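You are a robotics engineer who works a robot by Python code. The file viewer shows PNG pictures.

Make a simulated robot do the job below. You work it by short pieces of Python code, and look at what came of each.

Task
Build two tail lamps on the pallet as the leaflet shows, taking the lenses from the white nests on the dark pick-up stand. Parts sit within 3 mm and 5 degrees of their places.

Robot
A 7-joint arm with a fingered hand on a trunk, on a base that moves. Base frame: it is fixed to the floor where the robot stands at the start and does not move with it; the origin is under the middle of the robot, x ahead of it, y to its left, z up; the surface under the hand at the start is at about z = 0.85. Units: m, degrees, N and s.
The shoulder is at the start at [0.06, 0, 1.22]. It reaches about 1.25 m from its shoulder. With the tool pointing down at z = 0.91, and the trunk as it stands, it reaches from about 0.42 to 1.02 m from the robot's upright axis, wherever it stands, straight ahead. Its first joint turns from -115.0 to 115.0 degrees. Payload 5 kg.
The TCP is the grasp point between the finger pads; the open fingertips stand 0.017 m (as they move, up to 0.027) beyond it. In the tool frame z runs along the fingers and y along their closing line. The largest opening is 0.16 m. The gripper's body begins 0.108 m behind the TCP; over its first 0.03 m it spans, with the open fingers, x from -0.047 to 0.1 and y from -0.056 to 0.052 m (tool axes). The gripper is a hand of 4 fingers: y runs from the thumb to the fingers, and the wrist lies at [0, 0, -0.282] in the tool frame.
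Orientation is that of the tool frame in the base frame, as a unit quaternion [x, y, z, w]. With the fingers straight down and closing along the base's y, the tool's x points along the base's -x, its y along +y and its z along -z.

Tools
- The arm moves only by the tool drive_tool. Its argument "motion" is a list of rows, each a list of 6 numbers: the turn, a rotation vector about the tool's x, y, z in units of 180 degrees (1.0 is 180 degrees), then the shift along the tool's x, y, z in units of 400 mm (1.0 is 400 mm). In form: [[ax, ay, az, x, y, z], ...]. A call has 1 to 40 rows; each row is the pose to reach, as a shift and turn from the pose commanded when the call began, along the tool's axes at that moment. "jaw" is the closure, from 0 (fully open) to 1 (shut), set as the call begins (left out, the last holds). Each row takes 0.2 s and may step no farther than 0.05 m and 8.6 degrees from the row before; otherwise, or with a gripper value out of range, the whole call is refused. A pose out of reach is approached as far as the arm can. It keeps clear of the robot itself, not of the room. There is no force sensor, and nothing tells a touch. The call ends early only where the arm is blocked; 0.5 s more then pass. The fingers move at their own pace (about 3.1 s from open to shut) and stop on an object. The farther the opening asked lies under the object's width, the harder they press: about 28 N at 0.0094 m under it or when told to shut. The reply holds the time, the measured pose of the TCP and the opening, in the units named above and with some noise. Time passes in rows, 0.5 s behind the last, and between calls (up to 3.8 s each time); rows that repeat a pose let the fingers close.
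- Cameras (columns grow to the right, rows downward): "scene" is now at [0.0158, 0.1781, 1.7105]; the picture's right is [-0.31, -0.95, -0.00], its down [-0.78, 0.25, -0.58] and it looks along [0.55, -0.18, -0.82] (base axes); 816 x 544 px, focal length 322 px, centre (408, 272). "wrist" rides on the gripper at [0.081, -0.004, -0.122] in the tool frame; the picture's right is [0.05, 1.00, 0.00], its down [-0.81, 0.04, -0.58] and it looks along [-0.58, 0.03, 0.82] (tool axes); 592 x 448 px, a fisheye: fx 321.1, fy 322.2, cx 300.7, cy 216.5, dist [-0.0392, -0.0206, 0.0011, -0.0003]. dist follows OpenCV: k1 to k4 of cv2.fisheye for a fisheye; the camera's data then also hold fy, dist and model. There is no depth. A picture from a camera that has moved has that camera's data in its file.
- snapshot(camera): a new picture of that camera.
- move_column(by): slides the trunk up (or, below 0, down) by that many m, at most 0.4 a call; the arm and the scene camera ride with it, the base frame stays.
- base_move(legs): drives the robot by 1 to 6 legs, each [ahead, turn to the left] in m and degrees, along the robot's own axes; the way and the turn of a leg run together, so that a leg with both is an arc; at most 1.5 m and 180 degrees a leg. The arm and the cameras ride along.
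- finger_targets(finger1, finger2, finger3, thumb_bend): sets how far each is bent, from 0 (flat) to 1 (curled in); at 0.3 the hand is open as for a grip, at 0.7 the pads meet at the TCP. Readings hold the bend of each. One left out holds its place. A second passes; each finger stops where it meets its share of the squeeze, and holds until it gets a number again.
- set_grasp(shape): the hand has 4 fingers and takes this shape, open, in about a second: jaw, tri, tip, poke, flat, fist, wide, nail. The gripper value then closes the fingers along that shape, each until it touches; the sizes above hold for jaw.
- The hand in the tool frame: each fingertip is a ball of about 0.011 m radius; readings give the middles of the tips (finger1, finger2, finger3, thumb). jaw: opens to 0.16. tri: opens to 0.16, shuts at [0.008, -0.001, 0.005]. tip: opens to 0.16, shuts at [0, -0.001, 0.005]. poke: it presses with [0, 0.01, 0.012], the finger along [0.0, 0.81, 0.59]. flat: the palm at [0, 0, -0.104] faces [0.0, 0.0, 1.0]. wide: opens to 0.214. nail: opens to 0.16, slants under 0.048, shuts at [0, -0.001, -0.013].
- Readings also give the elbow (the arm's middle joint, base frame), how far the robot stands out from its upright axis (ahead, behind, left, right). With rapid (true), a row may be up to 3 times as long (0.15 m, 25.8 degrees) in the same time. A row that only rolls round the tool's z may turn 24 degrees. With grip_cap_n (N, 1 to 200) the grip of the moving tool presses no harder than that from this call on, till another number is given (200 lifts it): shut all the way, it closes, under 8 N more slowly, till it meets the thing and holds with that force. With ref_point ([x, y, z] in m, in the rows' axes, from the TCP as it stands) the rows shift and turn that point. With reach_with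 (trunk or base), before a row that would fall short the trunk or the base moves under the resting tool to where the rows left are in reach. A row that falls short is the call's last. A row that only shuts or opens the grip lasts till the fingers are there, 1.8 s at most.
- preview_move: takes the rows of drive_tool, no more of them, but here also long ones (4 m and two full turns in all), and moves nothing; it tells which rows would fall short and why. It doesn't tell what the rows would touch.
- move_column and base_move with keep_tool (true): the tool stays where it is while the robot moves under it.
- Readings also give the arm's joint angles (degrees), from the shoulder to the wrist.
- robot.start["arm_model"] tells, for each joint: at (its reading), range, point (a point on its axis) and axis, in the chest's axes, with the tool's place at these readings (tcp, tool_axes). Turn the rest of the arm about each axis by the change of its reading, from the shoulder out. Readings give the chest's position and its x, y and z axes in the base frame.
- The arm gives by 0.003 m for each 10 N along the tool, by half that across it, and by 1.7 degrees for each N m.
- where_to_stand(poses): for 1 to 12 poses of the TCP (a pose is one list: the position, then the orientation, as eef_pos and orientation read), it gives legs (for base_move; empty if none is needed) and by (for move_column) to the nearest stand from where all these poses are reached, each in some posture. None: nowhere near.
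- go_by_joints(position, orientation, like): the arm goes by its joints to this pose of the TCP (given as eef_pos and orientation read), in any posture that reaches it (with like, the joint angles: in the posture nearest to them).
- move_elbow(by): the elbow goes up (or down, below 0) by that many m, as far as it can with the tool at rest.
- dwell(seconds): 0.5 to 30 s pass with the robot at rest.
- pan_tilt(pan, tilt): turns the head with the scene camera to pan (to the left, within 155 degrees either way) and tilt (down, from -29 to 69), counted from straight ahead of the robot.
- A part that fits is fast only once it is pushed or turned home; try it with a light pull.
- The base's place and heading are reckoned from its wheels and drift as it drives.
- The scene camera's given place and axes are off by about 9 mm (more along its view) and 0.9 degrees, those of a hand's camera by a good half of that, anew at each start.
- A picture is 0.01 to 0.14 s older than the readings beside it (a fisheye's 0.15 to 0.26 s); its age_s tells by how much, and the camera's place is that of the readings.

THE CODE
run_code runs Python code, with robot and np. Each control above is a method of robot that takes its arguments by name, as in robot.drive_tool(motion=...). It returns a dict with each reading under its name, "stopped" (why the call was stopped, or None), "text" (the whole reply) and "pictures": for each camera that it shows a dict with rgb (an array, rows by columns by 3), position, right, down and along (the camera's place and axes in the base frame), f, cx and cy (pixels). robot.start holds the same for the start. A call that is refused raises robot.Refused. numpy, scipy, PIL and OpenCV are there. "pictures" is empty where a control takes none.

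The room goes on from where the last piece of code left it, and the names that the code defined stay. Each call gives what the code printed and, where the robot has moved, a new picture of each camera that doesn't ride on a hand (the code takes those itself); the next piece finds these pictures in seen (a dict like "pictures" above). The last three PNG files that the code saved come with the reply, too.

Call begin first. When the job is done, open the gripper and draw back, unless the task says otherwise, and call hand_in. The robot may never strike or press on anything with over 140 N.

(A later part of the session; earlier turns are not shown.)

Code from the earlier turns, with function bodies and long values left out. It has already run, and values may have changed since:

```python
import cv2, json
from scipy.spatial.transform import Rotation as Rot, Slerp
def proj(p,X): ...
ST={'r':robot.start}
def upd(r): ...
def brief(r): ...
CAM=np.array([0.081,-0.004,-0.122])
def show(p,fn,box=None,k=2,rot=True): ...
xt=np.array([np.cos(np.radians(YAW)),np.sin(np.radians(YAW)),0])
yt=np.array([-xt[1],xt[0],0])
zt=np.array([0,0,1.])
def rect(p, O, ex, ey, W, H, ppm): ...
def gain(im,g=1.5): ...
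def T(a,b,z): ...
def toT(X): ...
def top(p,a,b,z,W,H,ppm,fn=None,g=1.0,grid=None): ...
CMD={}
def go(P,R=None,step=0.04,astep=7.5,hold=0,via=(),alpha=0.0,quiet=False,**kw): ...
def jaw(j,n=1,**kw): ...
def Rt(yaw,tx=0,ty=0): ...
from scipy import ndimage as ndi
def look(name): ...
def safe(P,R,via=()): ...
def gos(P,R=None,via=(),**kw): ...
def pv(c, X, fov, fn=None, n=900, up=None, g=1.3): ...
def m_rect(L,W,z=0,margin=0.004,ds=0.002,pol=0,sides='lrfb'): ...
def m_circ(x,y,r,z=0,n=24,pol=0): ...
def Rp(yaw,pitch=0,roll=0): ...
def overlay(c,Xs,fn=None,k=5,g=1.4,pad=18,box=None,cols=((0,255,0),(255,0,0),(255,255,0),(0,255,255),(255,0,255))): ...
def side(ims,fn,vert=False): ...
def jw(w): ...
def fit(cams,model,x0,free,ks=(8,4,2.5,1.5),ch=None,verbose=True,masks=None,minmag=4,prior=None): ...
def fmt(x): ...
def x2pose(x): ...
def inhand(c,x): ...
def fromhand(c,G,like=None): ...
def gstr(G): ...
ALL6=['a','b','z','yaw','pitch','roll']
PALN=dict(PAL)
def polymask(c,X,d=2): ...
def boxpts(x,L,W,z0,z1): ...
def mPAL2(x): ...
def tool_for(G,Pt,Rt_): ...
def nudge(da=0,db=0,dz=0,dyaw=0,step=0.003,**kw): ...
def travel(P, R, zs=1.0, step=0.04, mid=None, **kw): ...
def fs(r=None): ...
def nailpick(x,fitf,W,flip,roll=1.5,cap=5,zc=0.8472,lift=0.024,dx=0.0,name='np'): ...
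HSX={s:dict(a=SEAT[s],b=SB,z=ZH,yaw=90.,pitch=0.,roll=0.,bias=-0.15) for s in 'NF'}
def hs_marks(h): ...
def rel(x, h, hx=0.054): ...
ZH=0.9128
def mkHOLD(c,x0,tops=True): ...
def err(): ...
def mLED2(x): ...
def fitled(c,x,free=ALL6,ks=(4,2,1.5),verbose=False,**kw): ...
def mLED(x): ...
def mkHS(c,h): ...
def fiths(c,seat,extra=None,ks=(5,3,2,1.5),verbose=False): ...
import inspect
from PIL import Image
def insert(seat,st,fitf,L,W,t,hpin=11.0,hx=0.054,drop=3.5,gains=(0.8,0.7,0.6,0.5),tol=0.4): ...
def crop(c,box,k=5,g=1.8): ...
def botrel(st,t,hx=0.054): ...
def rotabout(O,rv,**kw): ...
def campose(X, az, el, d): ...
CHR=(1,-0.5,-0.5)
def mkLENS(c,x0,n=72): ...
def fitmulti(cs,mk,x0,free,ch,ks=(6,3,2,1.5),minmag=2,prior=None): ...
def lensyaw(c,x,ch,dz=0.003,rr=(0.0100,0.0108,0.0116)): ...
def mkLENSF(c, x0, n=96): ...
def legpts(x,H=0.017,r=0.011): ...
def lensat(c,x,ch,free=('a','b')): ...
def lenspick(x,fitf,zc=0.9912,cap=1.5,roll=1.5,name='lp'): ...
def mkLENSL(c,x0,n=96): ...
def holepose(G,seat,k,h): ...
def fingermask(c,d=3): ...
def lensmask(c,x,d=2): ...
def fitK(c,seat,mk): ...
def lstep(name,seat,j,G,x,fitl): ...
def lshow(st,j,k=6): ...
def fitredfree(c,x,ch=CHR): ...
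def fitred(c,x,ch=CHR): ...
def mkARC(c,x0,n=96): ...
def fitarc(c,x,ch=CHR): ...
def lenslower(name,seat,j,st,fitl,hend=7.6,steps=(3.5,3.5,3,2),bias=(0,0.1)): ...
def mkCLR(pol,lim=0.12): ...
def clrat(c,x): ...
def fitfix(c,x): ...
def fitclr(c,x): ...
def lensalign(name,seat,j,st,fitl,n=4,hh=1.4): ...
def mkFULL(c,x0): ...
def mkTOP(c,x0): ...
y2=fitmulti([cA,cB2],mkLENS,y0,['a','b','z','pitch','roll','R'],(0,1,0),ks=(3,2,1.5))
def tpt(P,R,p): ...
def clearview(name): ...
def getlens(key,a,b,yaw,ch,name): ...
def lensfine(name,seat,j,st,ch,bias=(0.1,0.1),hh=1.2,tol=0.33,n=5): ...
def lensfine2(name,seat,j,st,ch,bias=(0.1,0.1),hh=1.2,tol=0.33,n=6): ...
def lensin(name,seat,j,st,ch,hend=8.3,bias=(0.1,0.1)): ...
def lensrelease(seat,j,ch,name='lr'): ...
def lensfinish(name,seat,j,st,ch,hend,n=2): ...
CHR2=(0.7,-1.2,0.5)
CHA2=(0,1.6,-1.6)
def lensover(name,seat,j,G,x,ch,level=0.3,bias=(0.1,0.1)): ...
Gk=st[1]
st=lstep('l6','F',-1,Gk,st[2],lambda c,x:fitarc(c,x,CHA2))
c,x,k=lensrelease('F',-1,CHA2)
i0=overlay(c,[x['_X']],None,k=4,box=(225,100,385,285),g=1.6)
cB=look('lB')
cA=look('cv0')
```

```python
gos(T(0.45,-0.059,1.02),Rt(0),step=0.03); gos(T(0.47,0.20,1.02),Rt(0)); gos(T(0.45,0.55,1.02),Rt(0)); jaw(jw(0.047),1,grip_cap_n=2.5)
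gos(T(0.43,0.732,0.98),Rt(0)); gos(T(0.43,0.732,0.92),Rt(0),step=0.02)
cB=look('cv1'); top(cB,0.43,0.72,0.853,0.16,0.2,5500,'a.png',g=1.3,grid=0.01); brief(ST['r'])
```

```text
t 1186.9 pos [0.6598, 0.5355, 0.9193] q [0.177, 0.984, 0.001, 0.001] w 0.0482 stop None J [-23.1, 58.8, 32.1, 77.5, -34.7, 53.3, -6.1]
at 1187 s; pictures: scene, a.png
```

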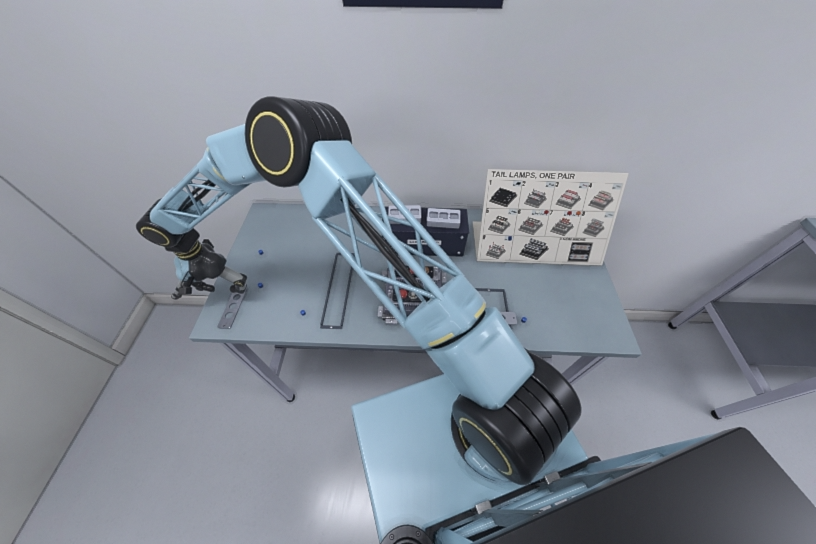

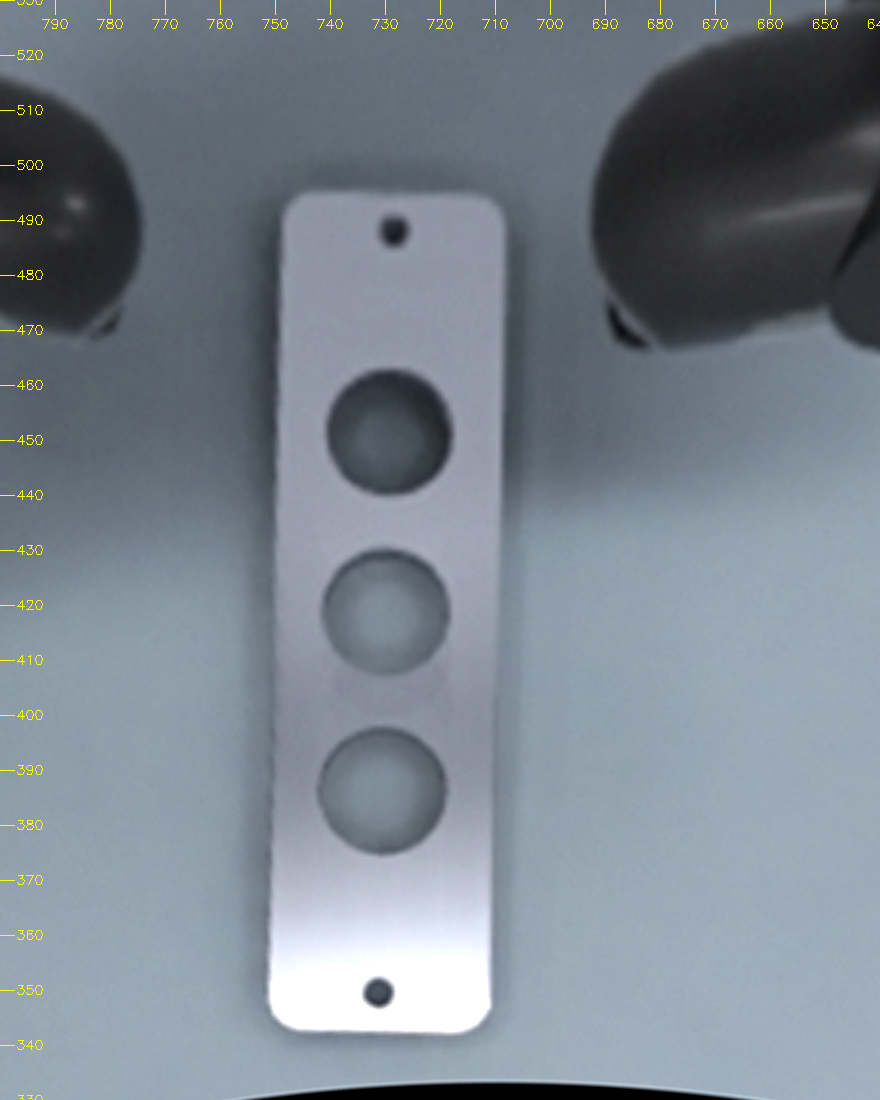

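```python
CV=dict(L=0.150,W=0.040,R=0.0114,r=0.0027,t=0.003)
def mkCOV(c,x0,pol=1,hp=-1):
    P,R=x2pose(x0); cl=R.inv().apply(c['position']-P)
    R0=m_rect(0.15,0.04,pol=pol,margin=0.007); R0=R0[~((np.abs(R0[:,3])>0.5)&(np.abs(R0[:,1])<0.0045))]
    def f(x):
        M=R0.copy(); M[:,0]*=x['L']/0.15; M[:,1]*=x['W']/0.04
        return np.vstack([M]+[m_circ(s*0.032,0,x['R'],0,36,hp) for s in(-1,0,1)]+[m_circ(s*0.068,0,x['r'],0,18,hp) for s in(-1,1)])
    return f
def fitcov(c,x,free=ALL6,ks=(4,2,1.5),verbose=False,pol=1,**kw): return fit([c],mkCOV(c,x,pol),x,free,ks=ks,verbose=verbose,minmag=2,**kw)
x=fitcov(cB,dict(CV,a=0.419,b=0.7298,z=0.855,yaw=-1.2),['a','b','z','yaw'],ks=(6,3,2,1.5)); x=fitcov(cB,x,['a','b','z','yaw','L','W','R','r'],verbose=True)
x1=fitcov(cA,dict(CV,a=0.4043,b=-0.0585,z=0.864,yaw=91.1),['a','b','z','yaw'],ks=(6,3,2,1.5)); x1=fitcov(cA,x1,['a','b','z','yaw','L','W','R','r'],verbose=True)
gos(T(0.43,0.732,0.96),Rt(0),step=0.02)
R=Rt(-90)*Rot.from_euler('y',-30,degrees=True); P=T(0.419,0.73,0.853)+0.185*(-R.apply([-0.42,0.03,0.907]))-R.apply(CAM); print(toT(P),[toT(P+R.apply(f)).round(3) for f in ST['r']['fingertips']],toT(P+R.apply(CAM)))
print(safe(P,R,[(T(0.43,0.732,0.98),Rt(-90))]))
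```

```text
pitch=0.00 roll=0.00 bias=0.00 L=149.78 W=39.69 R=11.38 r=2.57 t=3.00 a=417.44 b=729.73 z=856.41 yaw=-1.13 | inl 297/318 rms 0.24
pitch=0.00 roll=0.00 bias=0.00 L=149.57 W=39.47 R=11.32 r=2.61 t=3.00 a=403.83 b=-58.64 z=864.71 yaw=91.05 | inl 308/318 rms 0.22
[0.41745    0.75003962 0.89430963] [array([0.54 , 0.782, 0.89 ]), array([0.452, 0.756, 0.905]), array([0.537, 0.728, 0.918]), array([0.381, 0.757, 0.907])] [0.41345    0.88118767 0.95946473]
True
at 1188 s; pictures: scene
```

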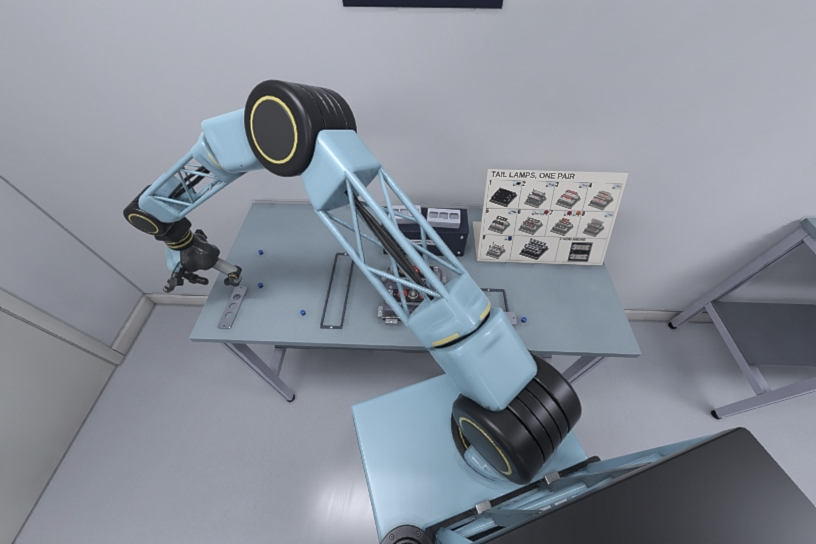

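```python
P=P+0.008*zt
gos(P,R,via=[(T(0.43,0.732,0.98),Rt(-90))],step=0.025); cC=look('cv2')
xs=fitcov(cC,dict(x),['a','b','z','yaw'],ks=(5,3,2,1.5),verbose=True)
O=T(x['a'],x['b']+0.020,0.853); im=gain(rect(cC,O,xt,-zt,0.17,0.04,9000),1.3).copy()
for z in range(840,872,2):
    y=int((0.853+0.02-z/1000)*9000); cv2.line(im,(0,y),(20,y),(255,255,0),1); cv2.putText(im,str(z),(22,y+4),0,0.4,(255,255,0),1)
side([im,pv(cC,T(0.46,0.70,0.855),(0.17,0.06),None,1530,up=zt)],'a.png',True);
```

```text
pitch=0.00 roll=0.00 bias=0.00 L=149.78 W=39.69 R=11.38 r=2.57 t=3.00 a=417.42 b=730.41 z=855.57 yaw=-0.86 | inl 286/318 rms 0.28
at 1192 s; pictures: scene, a.png
```

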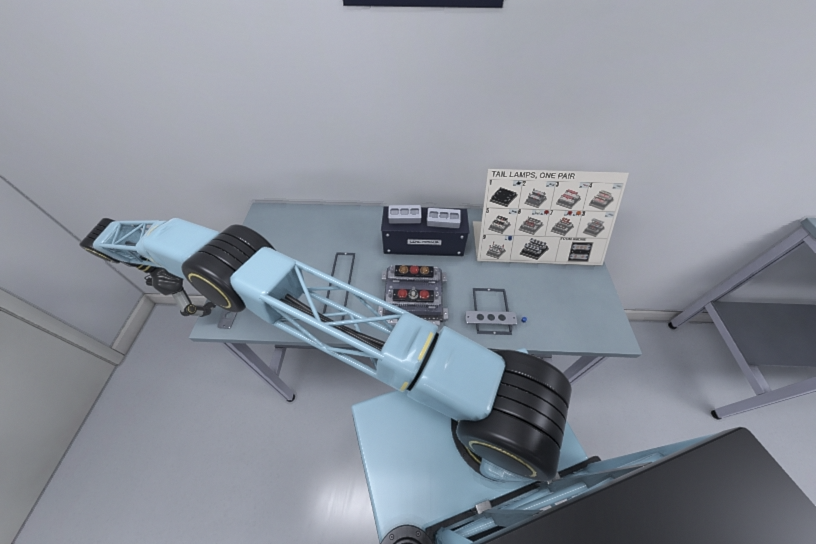

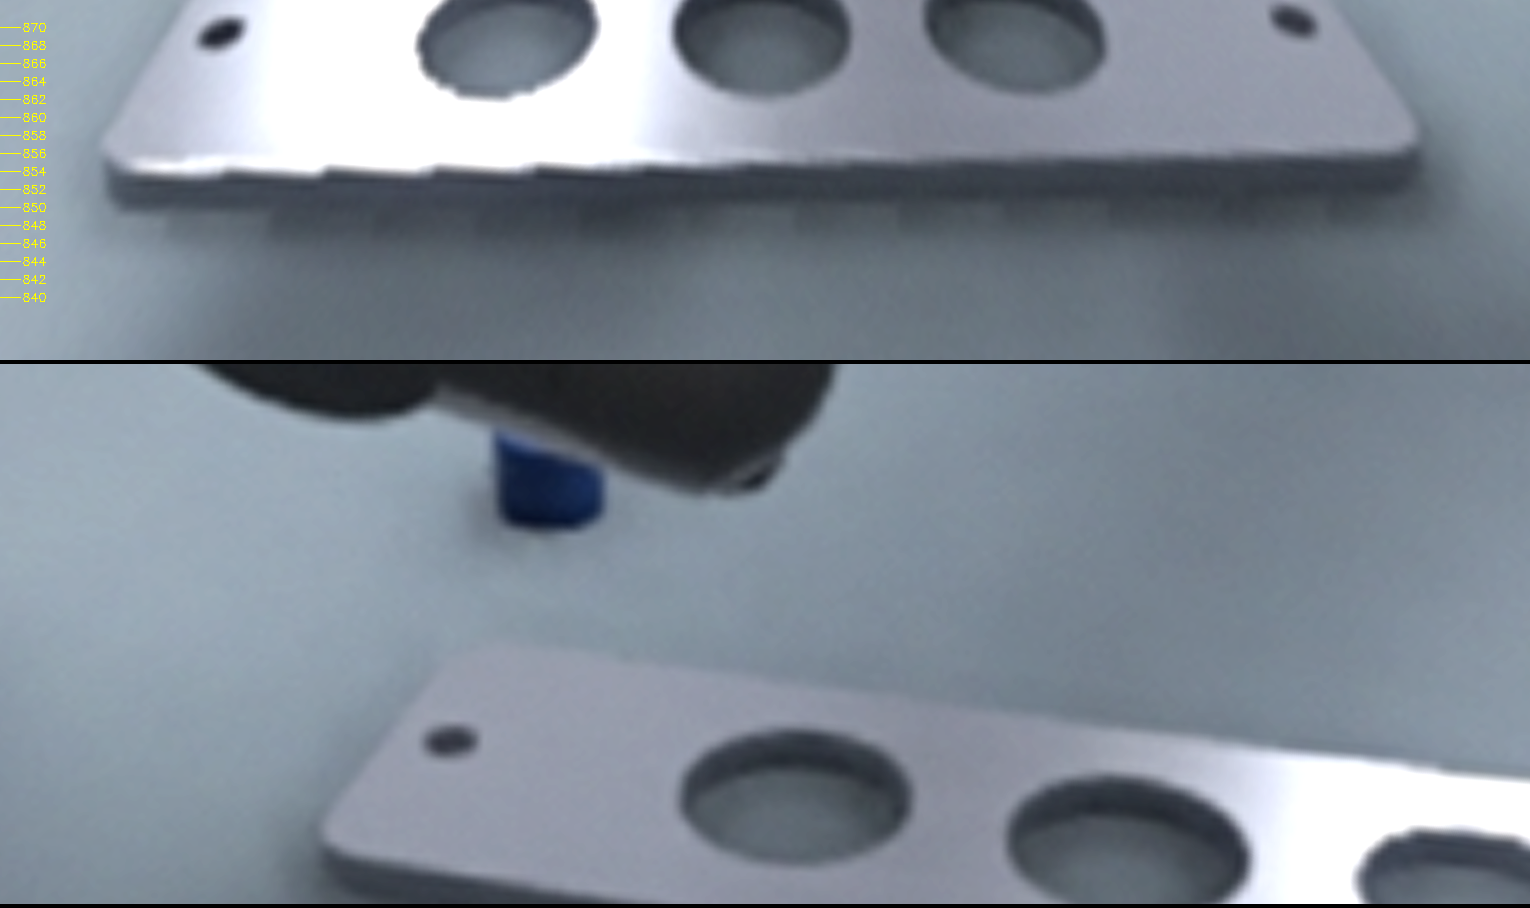

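```python
CV.update(L=0.1497,W=0.0396,R=0.01135,r=0.0026,t=0.004)
gos(T(0.42,0.732,0.97),Rt(-60),step=0.03); gos(T(0.4174,0.7297,0.96),Rt(-1.1),step=0.03); gos(T(0.4174,0.7297,0.87),step=0.015)
x=dict(x,**CV); c,x,G=nailpick(x,fitcov,0.042,0,cap=3,lift=0.010)
for i in range(2):
    upd(robot.dwell(seconds=4)); c=look('cvf'); x=fitcov(c,fromhand(c,G,x),ALL6,ks=(6,3,2,1.5)); G=inhand(c,x); print(gstr(G),x['_n']); fs()
overlay(c,[x['_X']],'a.png',k=3,g=1.3,pad=50)
```

```text
down inhand [-0.31 -0.41 -7.54] ypr [-0.21  0.05 -1.4 ] 0.8494
t 1202.1 w 0.0433 [0.03, 0.63, 0.01, 0.46] yz [(122.3, -11.5), (33.3, -11.1), (124.3, -14.8), (-34.8, -14.2)]
t 1203.8 w 0.034 [0.11, 0.67, 0.1, 0.51] yz [(112.3, -5.2), (25.3, -12.6), (113.0, -4.8), (-29.4, -13.6)]
pitch=0.06 roll=-0.11 bias=0.00 L=149.70 W=39.60 R=11.35 r=2.60 t=4.00 a=418.19 b=728.52 z=854.94 yaw=-1.30 | inl 253/318 rms 0.27
shut inhand [-0.12 -0.82 -7.55] ypr [-0.24  0.12 -1.56]
t 1204.3 w 0.034 [0.1, 0.67, 0.11, 0.51] yz [(114.9, -6.5), (25.3, -12.6), (113.0, -4.8), (-29.4, -13.6)]
pitch=0.30 roll=-1.48 bias=0.00 L=149.70 W=39.60 R=11.35 r=2.60 t=4.00 a=417.38 b=729.44 z=862.63 yaw=-0.84 | inl 265/318 rms 0.28
up inhand [-0.48 -0.43 -5.69] ypr [ 0.04  0.28 -2.94]
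t 1205.7 w 0.0316 [0.14, 0.67, 0.11, 0.51] yz [(110.2, -3.6), (26.6, -10.5), (113.0, -4.8), (-29.6, -13.5)]
inhand [-0.49 -0.44 -5.69] ypr [ 0.06  0.26 -2.87] 263
t 1210.2 w 0.0316 [0.14, 0.67, 0.11, 0.51] yz [(110.2, -3.6), (26.6, -10.5), (113.0, -4.8), (-29.6, -13.5)]
inhand [-0.48 -0.43 -5.7 ] ypr [ 0.06  0.28 -2.81] 260
t 1214.7 w 0.0316 [0.14, 0.67, 0.11, 0.51] yz [(110.2, -3.6), (26.6, -10.5), (113.0, -4.8), (-29.6, -13.5)]
at 1215 s; pictures: scene, a.png
```

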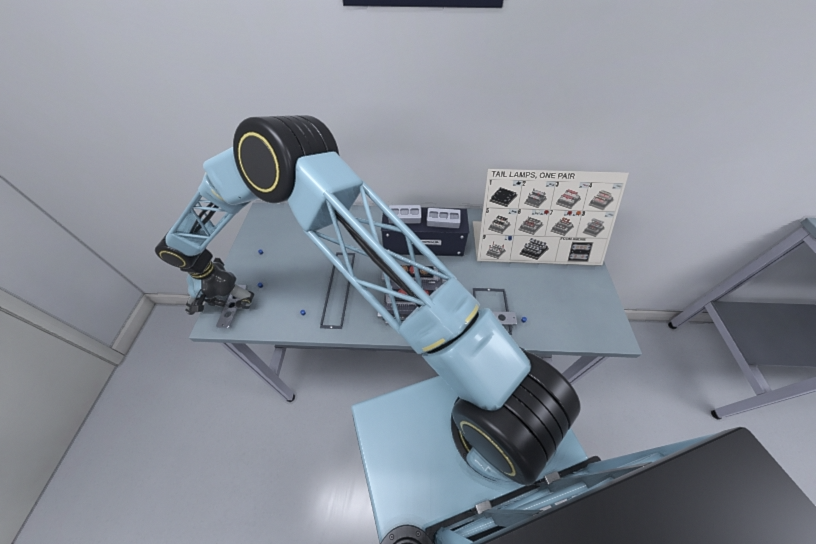

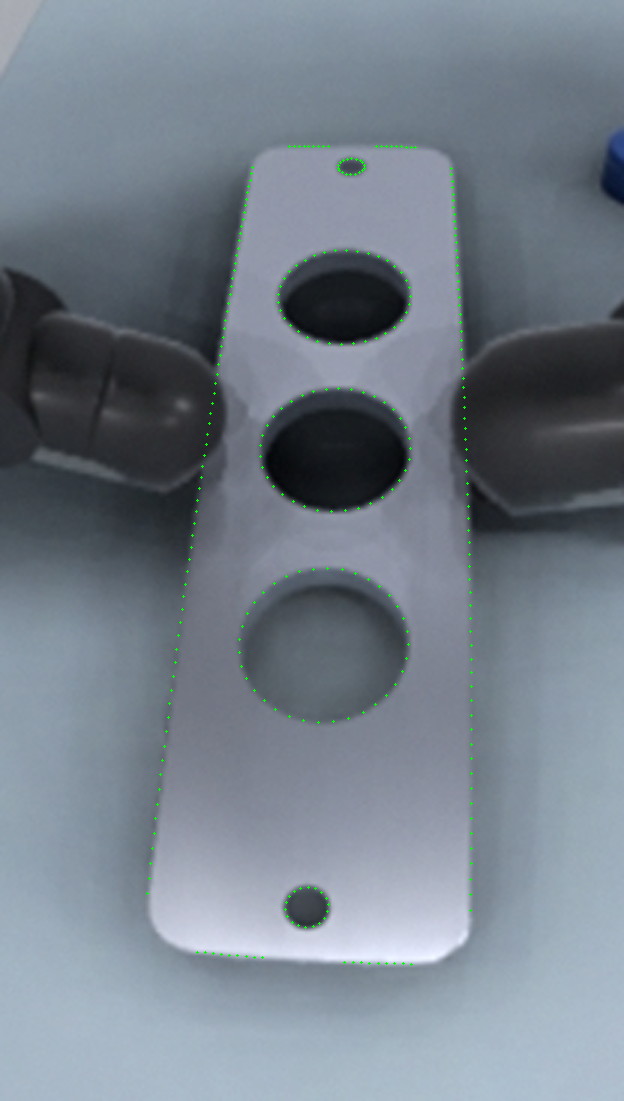

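```python
P,R=tool_for(G,T(HSX['F']['a'],0.1745,ZH+0.050),Rp(90.05)); print(toT(R.apply([0,1,0])))
travel(P,R,1.02,step=0.02,mid=[(T(0.46,0.55,1.02),Rt(15)),(T(0.50,0.33,1.02),Rt(80))])
c=look('cv3'); x=fitcov(c,fromhand(c,G,x),ALL6,ks=(6,3,2,1.5),verbose=True); G=inhand(c,x); print(gstr(G)); fs()
show(dict(rgb=gain(c['rgb'],1.3)),'a.png',k=2.5)
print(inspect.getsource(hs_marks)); print(PALN if '_X' not in PALN else fmt(PALN)); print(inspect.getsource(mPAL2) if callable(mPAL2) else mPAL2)
```

```text
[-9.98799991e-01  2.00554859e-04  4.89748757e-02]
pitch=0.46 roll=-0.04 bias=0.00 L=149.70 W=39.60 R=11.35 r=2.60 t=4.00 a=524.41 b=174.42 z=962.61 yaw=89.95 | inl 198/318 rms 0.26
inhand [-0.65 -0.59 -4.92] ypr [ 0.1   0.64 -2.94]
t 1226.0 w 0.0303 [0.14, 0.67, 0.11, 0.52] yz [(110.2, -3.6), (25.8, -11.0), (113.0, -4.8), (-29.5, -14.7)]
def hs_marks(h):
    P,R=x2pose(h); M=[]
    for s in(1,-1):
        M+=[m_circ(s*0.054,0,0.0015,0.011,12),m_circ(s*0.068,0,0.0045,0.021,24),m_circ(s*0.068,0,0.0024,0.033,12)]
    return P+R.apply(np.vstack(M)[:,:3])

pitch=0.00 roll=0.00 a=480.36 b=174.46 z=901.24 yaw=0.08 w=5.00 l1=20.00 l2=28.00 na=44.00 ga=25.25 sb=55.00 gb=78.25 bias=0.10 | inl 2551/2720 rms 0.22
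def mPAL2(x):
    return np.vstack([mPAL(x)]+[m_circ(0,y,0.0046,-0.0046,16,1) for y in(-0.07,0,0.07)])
at 1226 s; pictures: scene, a.png
```

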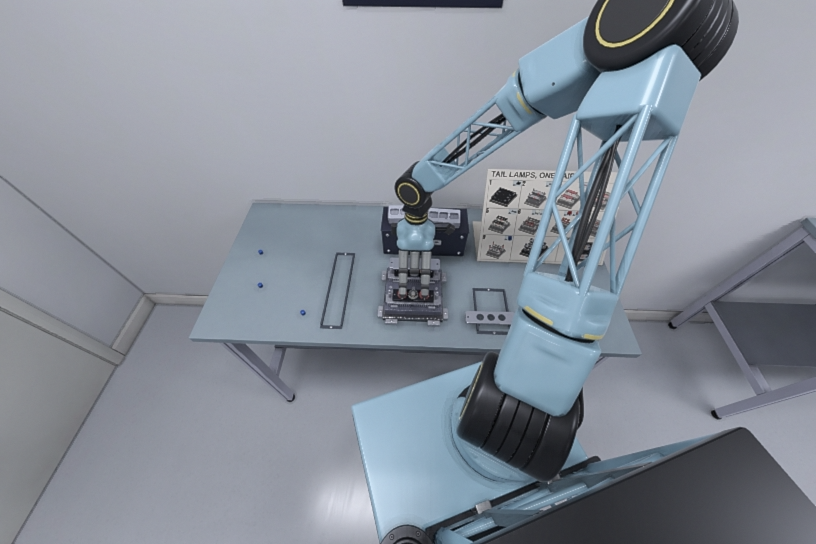

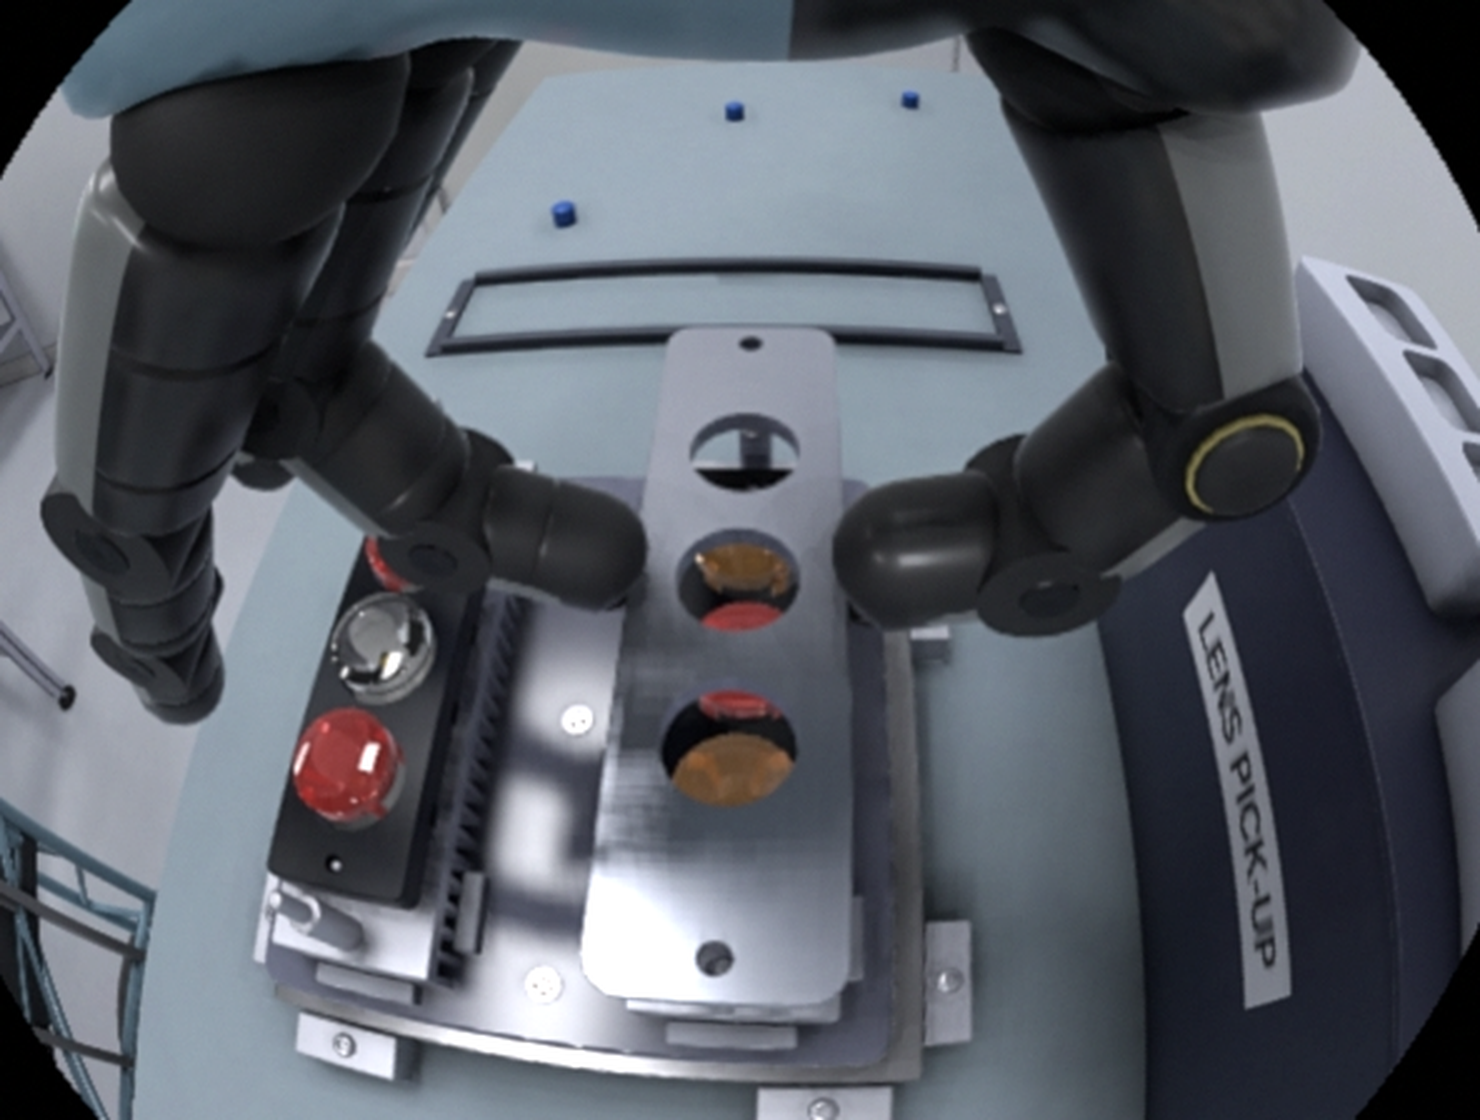

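```python
def covmask(c,x,d=2):
    P,R=x2pose(x); m=polymask(c,boxpts(x,0.15,0.04,0,-0.004),d)
    for s,r in ((-0.032,0.01135),(0,0.01135),(0.032,0.01135),(0.068,0.0026),(-0.068,0.0026)):
        a_,b_=[polymask(c,P+R.apply(m_circ(s,0,r,z,24)[:,:3]),1) for z in(0,-0.004)]
        m&=~ndi.binary_erosion(a_&b_,iterations=3)
    return m
def mkHS2(c,h):
    M=m_rect(0.15,0.044,pol=1,margin=0.001,ds=0.001); M=M[~((np.abs(M[:,3])>0.5)&(np.abs(M[:,1])<0.007))]
    P,R=x2pose(h); cl=R.inv().apply(c['position']-P); s=-np.sign(cl[0]); M=M[M[:,0]*s<-0.05]; out=[M]
    for t in(1,-1): out.append(np.array([[s*0.068,t*0.0023,z,0,t,0,-1] for z in np.arange(0.024,0.031,0.0005)]+[[s*0.068,t*0.0042,z,0,t,0,-1] for z in np.arange(0.006,0.019,0.0005)]))
    out.append(np.array([[s*0.05975,y,0.0137,s,0,0,-1] for y in np.arange(-0.014,0.0141,0.001) if abs(y)>0.005]))
    M=np.vstack(out); return lambda x:M
def cstep(name,seat,G,x):
    c=look(name); x=fitcov(c,fromhand(c,G,x),ALL6,ks=(5,3,2,1.5)); G=inhand(c,x); h0=dict(HSX[seat],b=0.1745)
    h=fit([c],mkHS2(c,h0),h0,['a','b','z','yaw'],ks=(4,3,2,1.5),masks=[covmask(c,x)|fingermask(c)],verbose=False,minmag=2.0,prior=dict(z=(ZH,0.0003),yaw=(90.08,0.15)))
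    d=rel(x,h,0.068); print('+b',d[0].round(2),'-b',d[1].round(2),'roll %.1f'%x['roll'],gstr(G),x['_n'],h['_n'],'w',ST['r']['width'],'hs',np.round([h['a']*1e3,h['b']*1e3,h['z']*1e3,h['yaw']],1))
    return c,G,x,h,d
def cshow(st,fn='a.png'):
    c,G,x,h,d=st; E,n,ok,_=h['_D'][0]; used=h['_X'][ok]; P,R=x2pose(x); ims=[]
    for pt,w,hh in ((P+R.apply([0.068,0,0]),60,44),(P+R.apply([-0.068,0,0]),60,44)):
        if toT(pt)[1]>0.1745: pt=pt-0.022*yt
        u,v=proj(c,pt).astype(int); box=(u-w,max(0,v-hh),u+w,max(0,v-hh)+2*hh)
        ims.append(np.vstack([crop(c,box,6,1.1),overlay(c,[x['_X'],used,hs_marks(h)],None,k=6,box=box,g=1.1)]))
    side(ims,fn)
st=cstep('cv4','F',G,x); cshow(st)
```

```text
+b [-0.33 -0.49 49.75] -b [ 2.98 -0.53 50.68] roll 0.2 inhand [-0.67 -0.6  -4.89] ypr [ 0.09  0.57 -2.69] 204 116 w 0.0303 hs [523.1 174.9 912.4  88.5]
at 1226 s; pictures: scene, a.png
```

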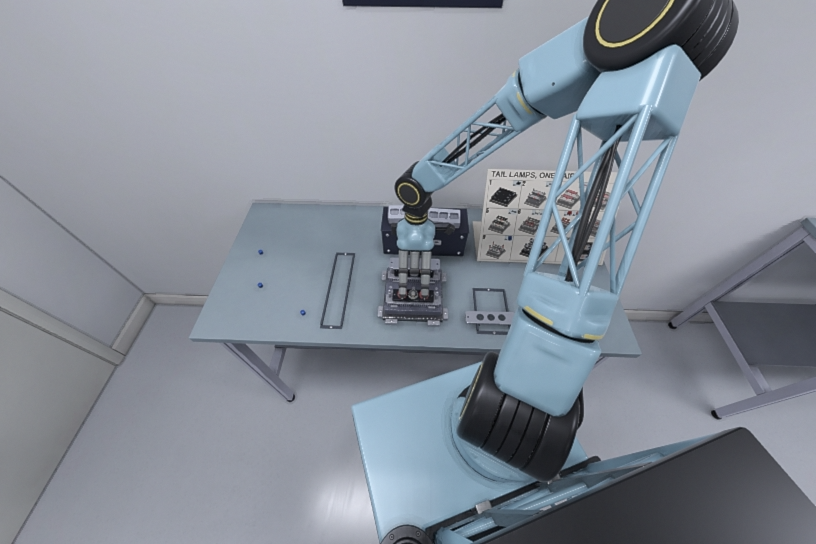

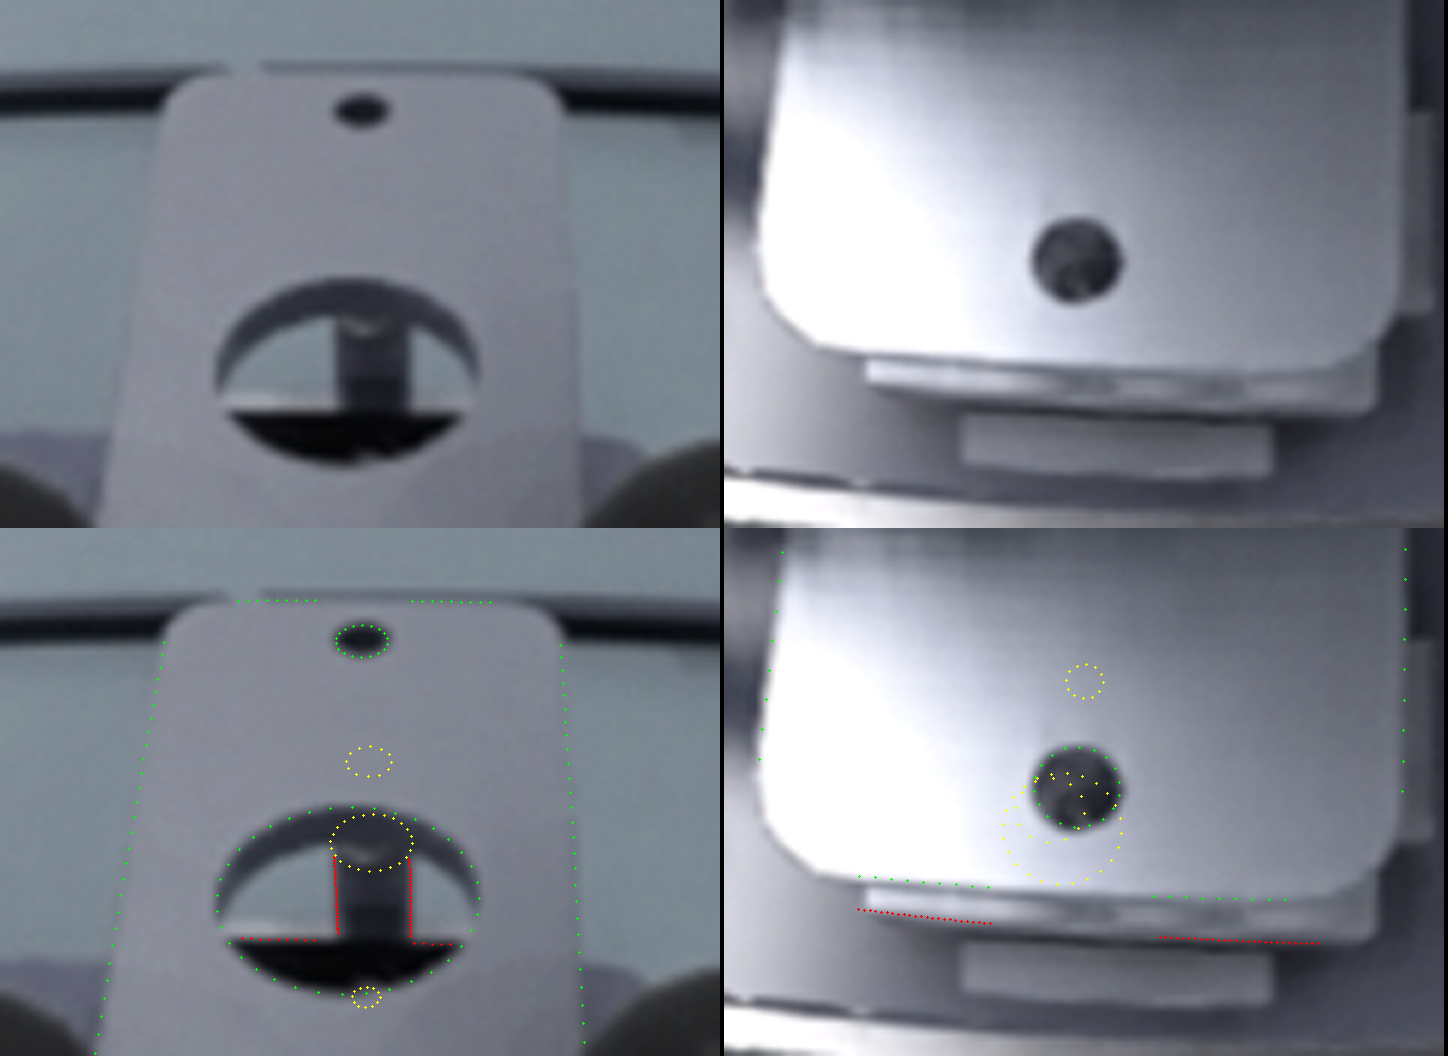

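```python
import inspect
print(HSX)
c=look('cv1'); show(gain(c['rgb'],1.3)[::-1,::-1],'a.png') if False else Image.fromarray(cv2.resize(np.ascontiguousarray(gain(c['rgb'],1.3)[::-1,::-1]),None,fx=2.2,fy=2.2,interpolation=cv2.INTER_CUBIC)).save('a.png')
fs()
```

```text
{'N': {'a': 0.4362, 'b': 0.1741, 'z': 0.9128, 'yaw': 90.1, 'pitch': 0.0, 'roll': 0.0, 'bias': -0.15}, 'F': {'a': 0.5243, 'b': 0.1745, 'z': 0.9128, 'yaw': 90.1, 'pitch': 0.0, 'roll': 0.0, 'bias': -0.15}}
t 1227.0 w 0.0303 [0.14, 0.67, 0.11, 0.52] yz [(110.2, -3.6), (25.8, -11.0), (113.0, -4.8), (-29.5, -14.7)]
at 1227 s; pictures: scene, a.png
```

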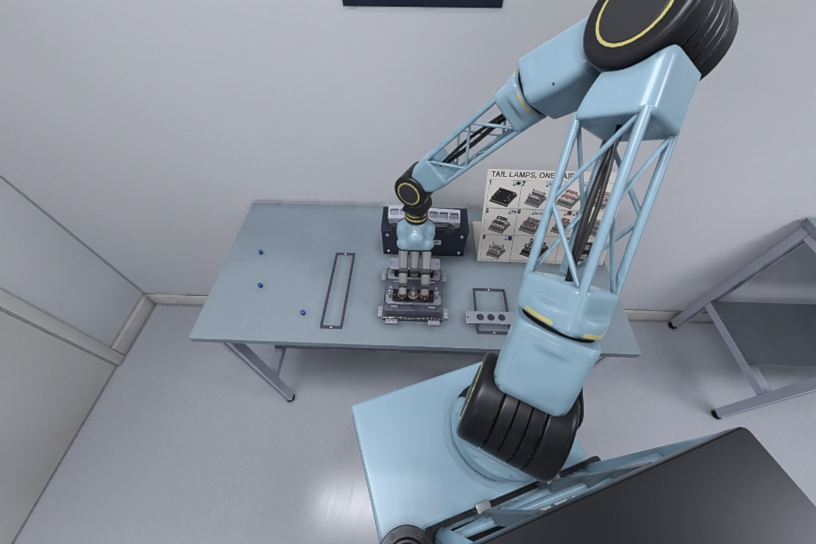

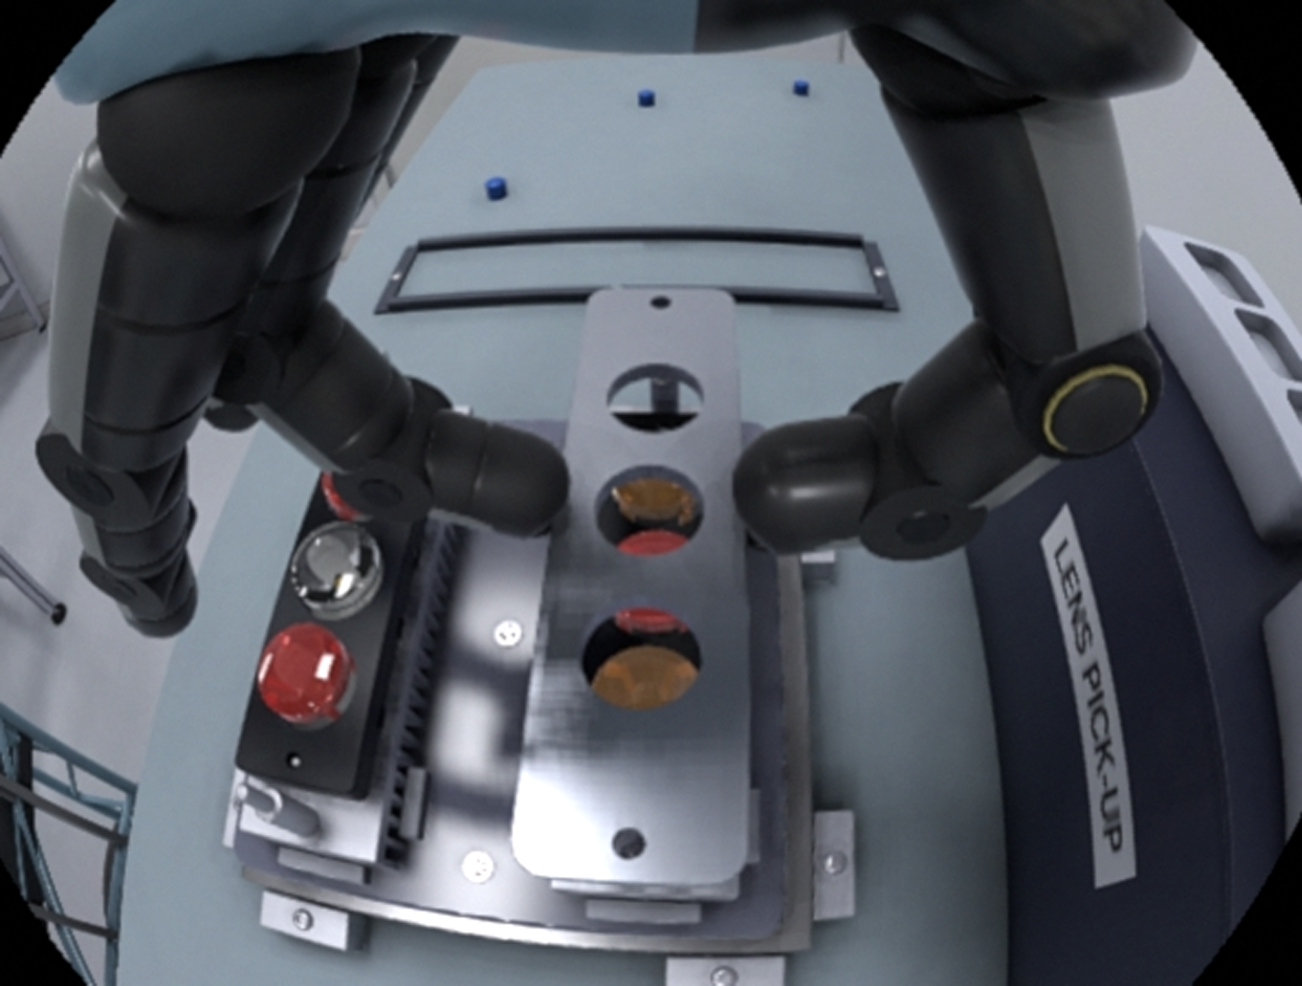

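```python
def mkHS3(c,h):
    M0=mkHS2(c,h)(h)
    P,R=x2pose(h); cl=R.inv().apply(c['position']-P); s=-np.sign(cl[0])
    ex=[[-s*xx,t*0.022,0,0,t,0,1] for xx in np.arange(0.0665,0.0746,0.0003) for t in(1,-1)]
    M=np.vstack([M0,np.array(ex)]); return lambda x:M
def cstep(name,seat,G,x,free=('a','b','z','yaw')):
    c=look(name); x=fitcov(c,fromhand(c,G,x),ALL6,ks=(5,3,2,1.5)); G=inhand(c,x); h0=dict(HSX[seat],b=0.1745)
    h=fit([c],mkHS3(c,h0),h0,list(free),ks=(4,3,2,1.5),masks=[covmask(c,x)|fingermask(c)],verbose=False,minmag=2.0,prior=dict(z=(ZH,0.0002),yaw=(90.08,0.03)))
    d=rel(x,h,0.068); print('+b',d[0].round(2),'-b',d[1].round(2),'roll %.1f'%x['roll'],gstr(G),x['_n'],h['_n'],'w',ST['r']['width'],'hs',np.round([h['a']*1e3,h['b']*1e3,h['z']*1e3,h['yaw']],1))
    return c,G,x,h,d
st=cstep('cv2','F',G,x); c,G,x,h,d=st; cshow(st)
```

```text
+b [-0.41 -0.66 49.67] -b [-0.69 -0.65 50.8 ] roll -0.1 inhand [-0.65 -0.57 -4.94] ypr [ 0.11  0.65 -2.95] 196 97 w 0.0303 hs [525.  175.1 912.4  90.1]
at 1228 s; pictures: scene, a.png
```

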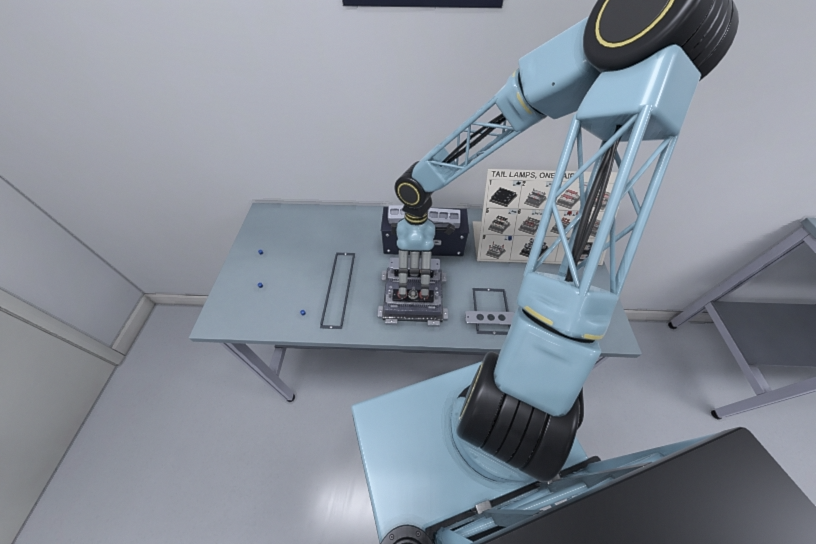

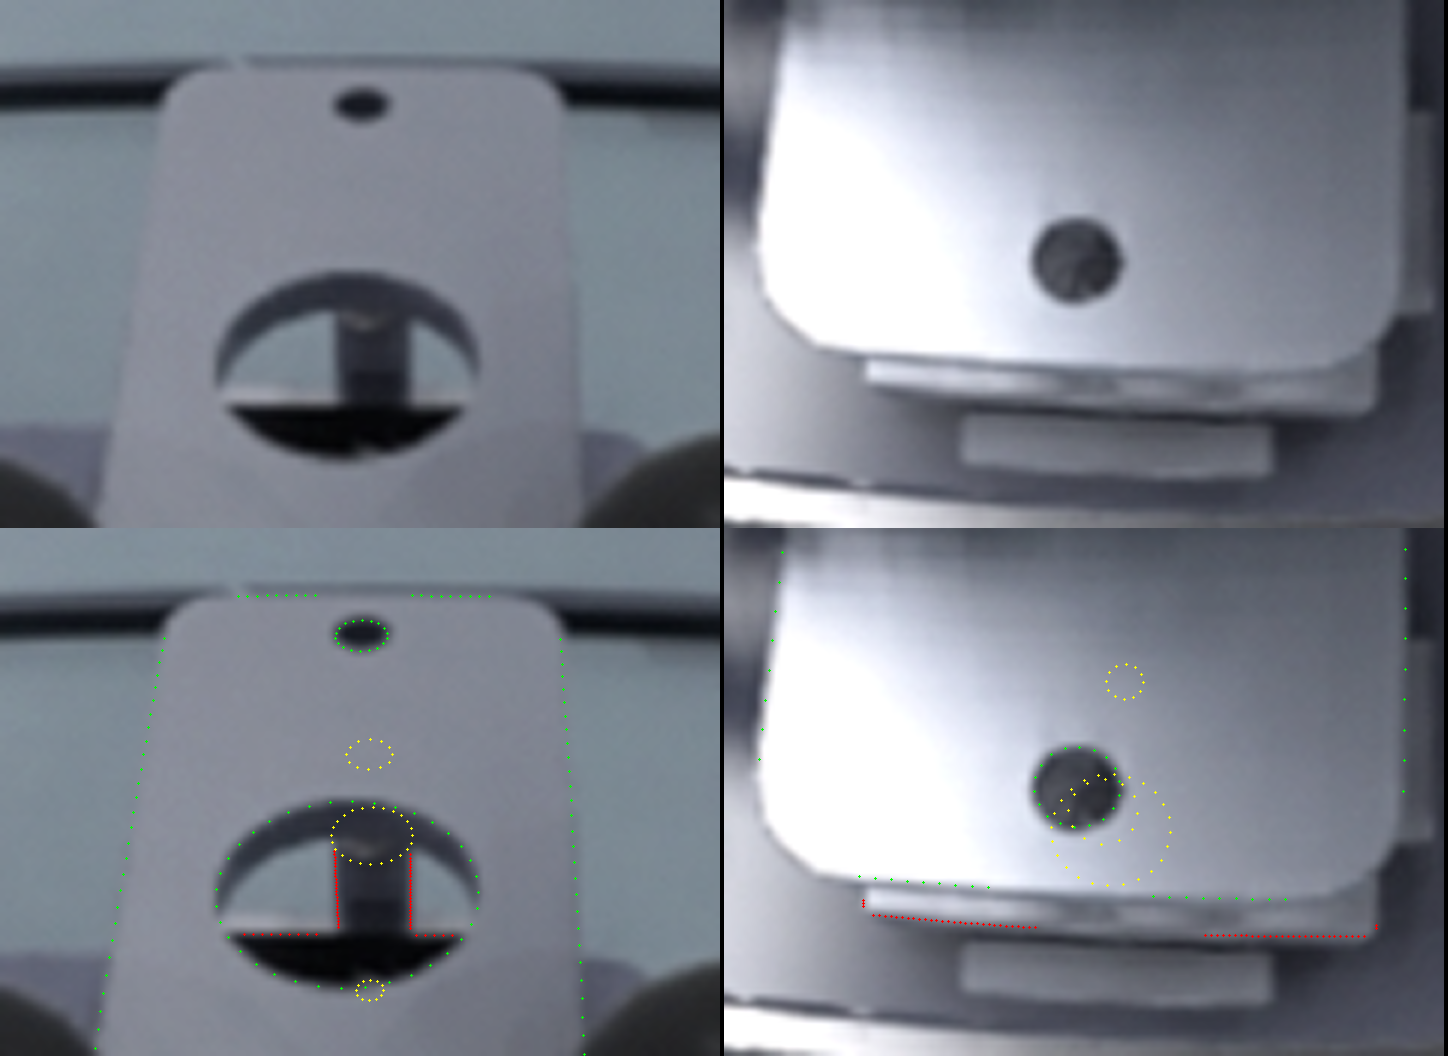

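```python
nudge(0.55,0.6,-10,step=0.004)
st=cstep('cv3','F',G,x); c,G,x,h,d=st; cshow(st)
```

```text
+b [ 2.29  0.27 39.69] -b [ 2.15  0.27 40.35] roll 2.2 inhand [-0.68 -1.39 -4.88] ypr [ 0.13  0.39 -0.7 ] 200 64 w 0.0303 hs [524.3 174.4 912.2  90.1]
at 1229 s; pictures: scene, a.png
```

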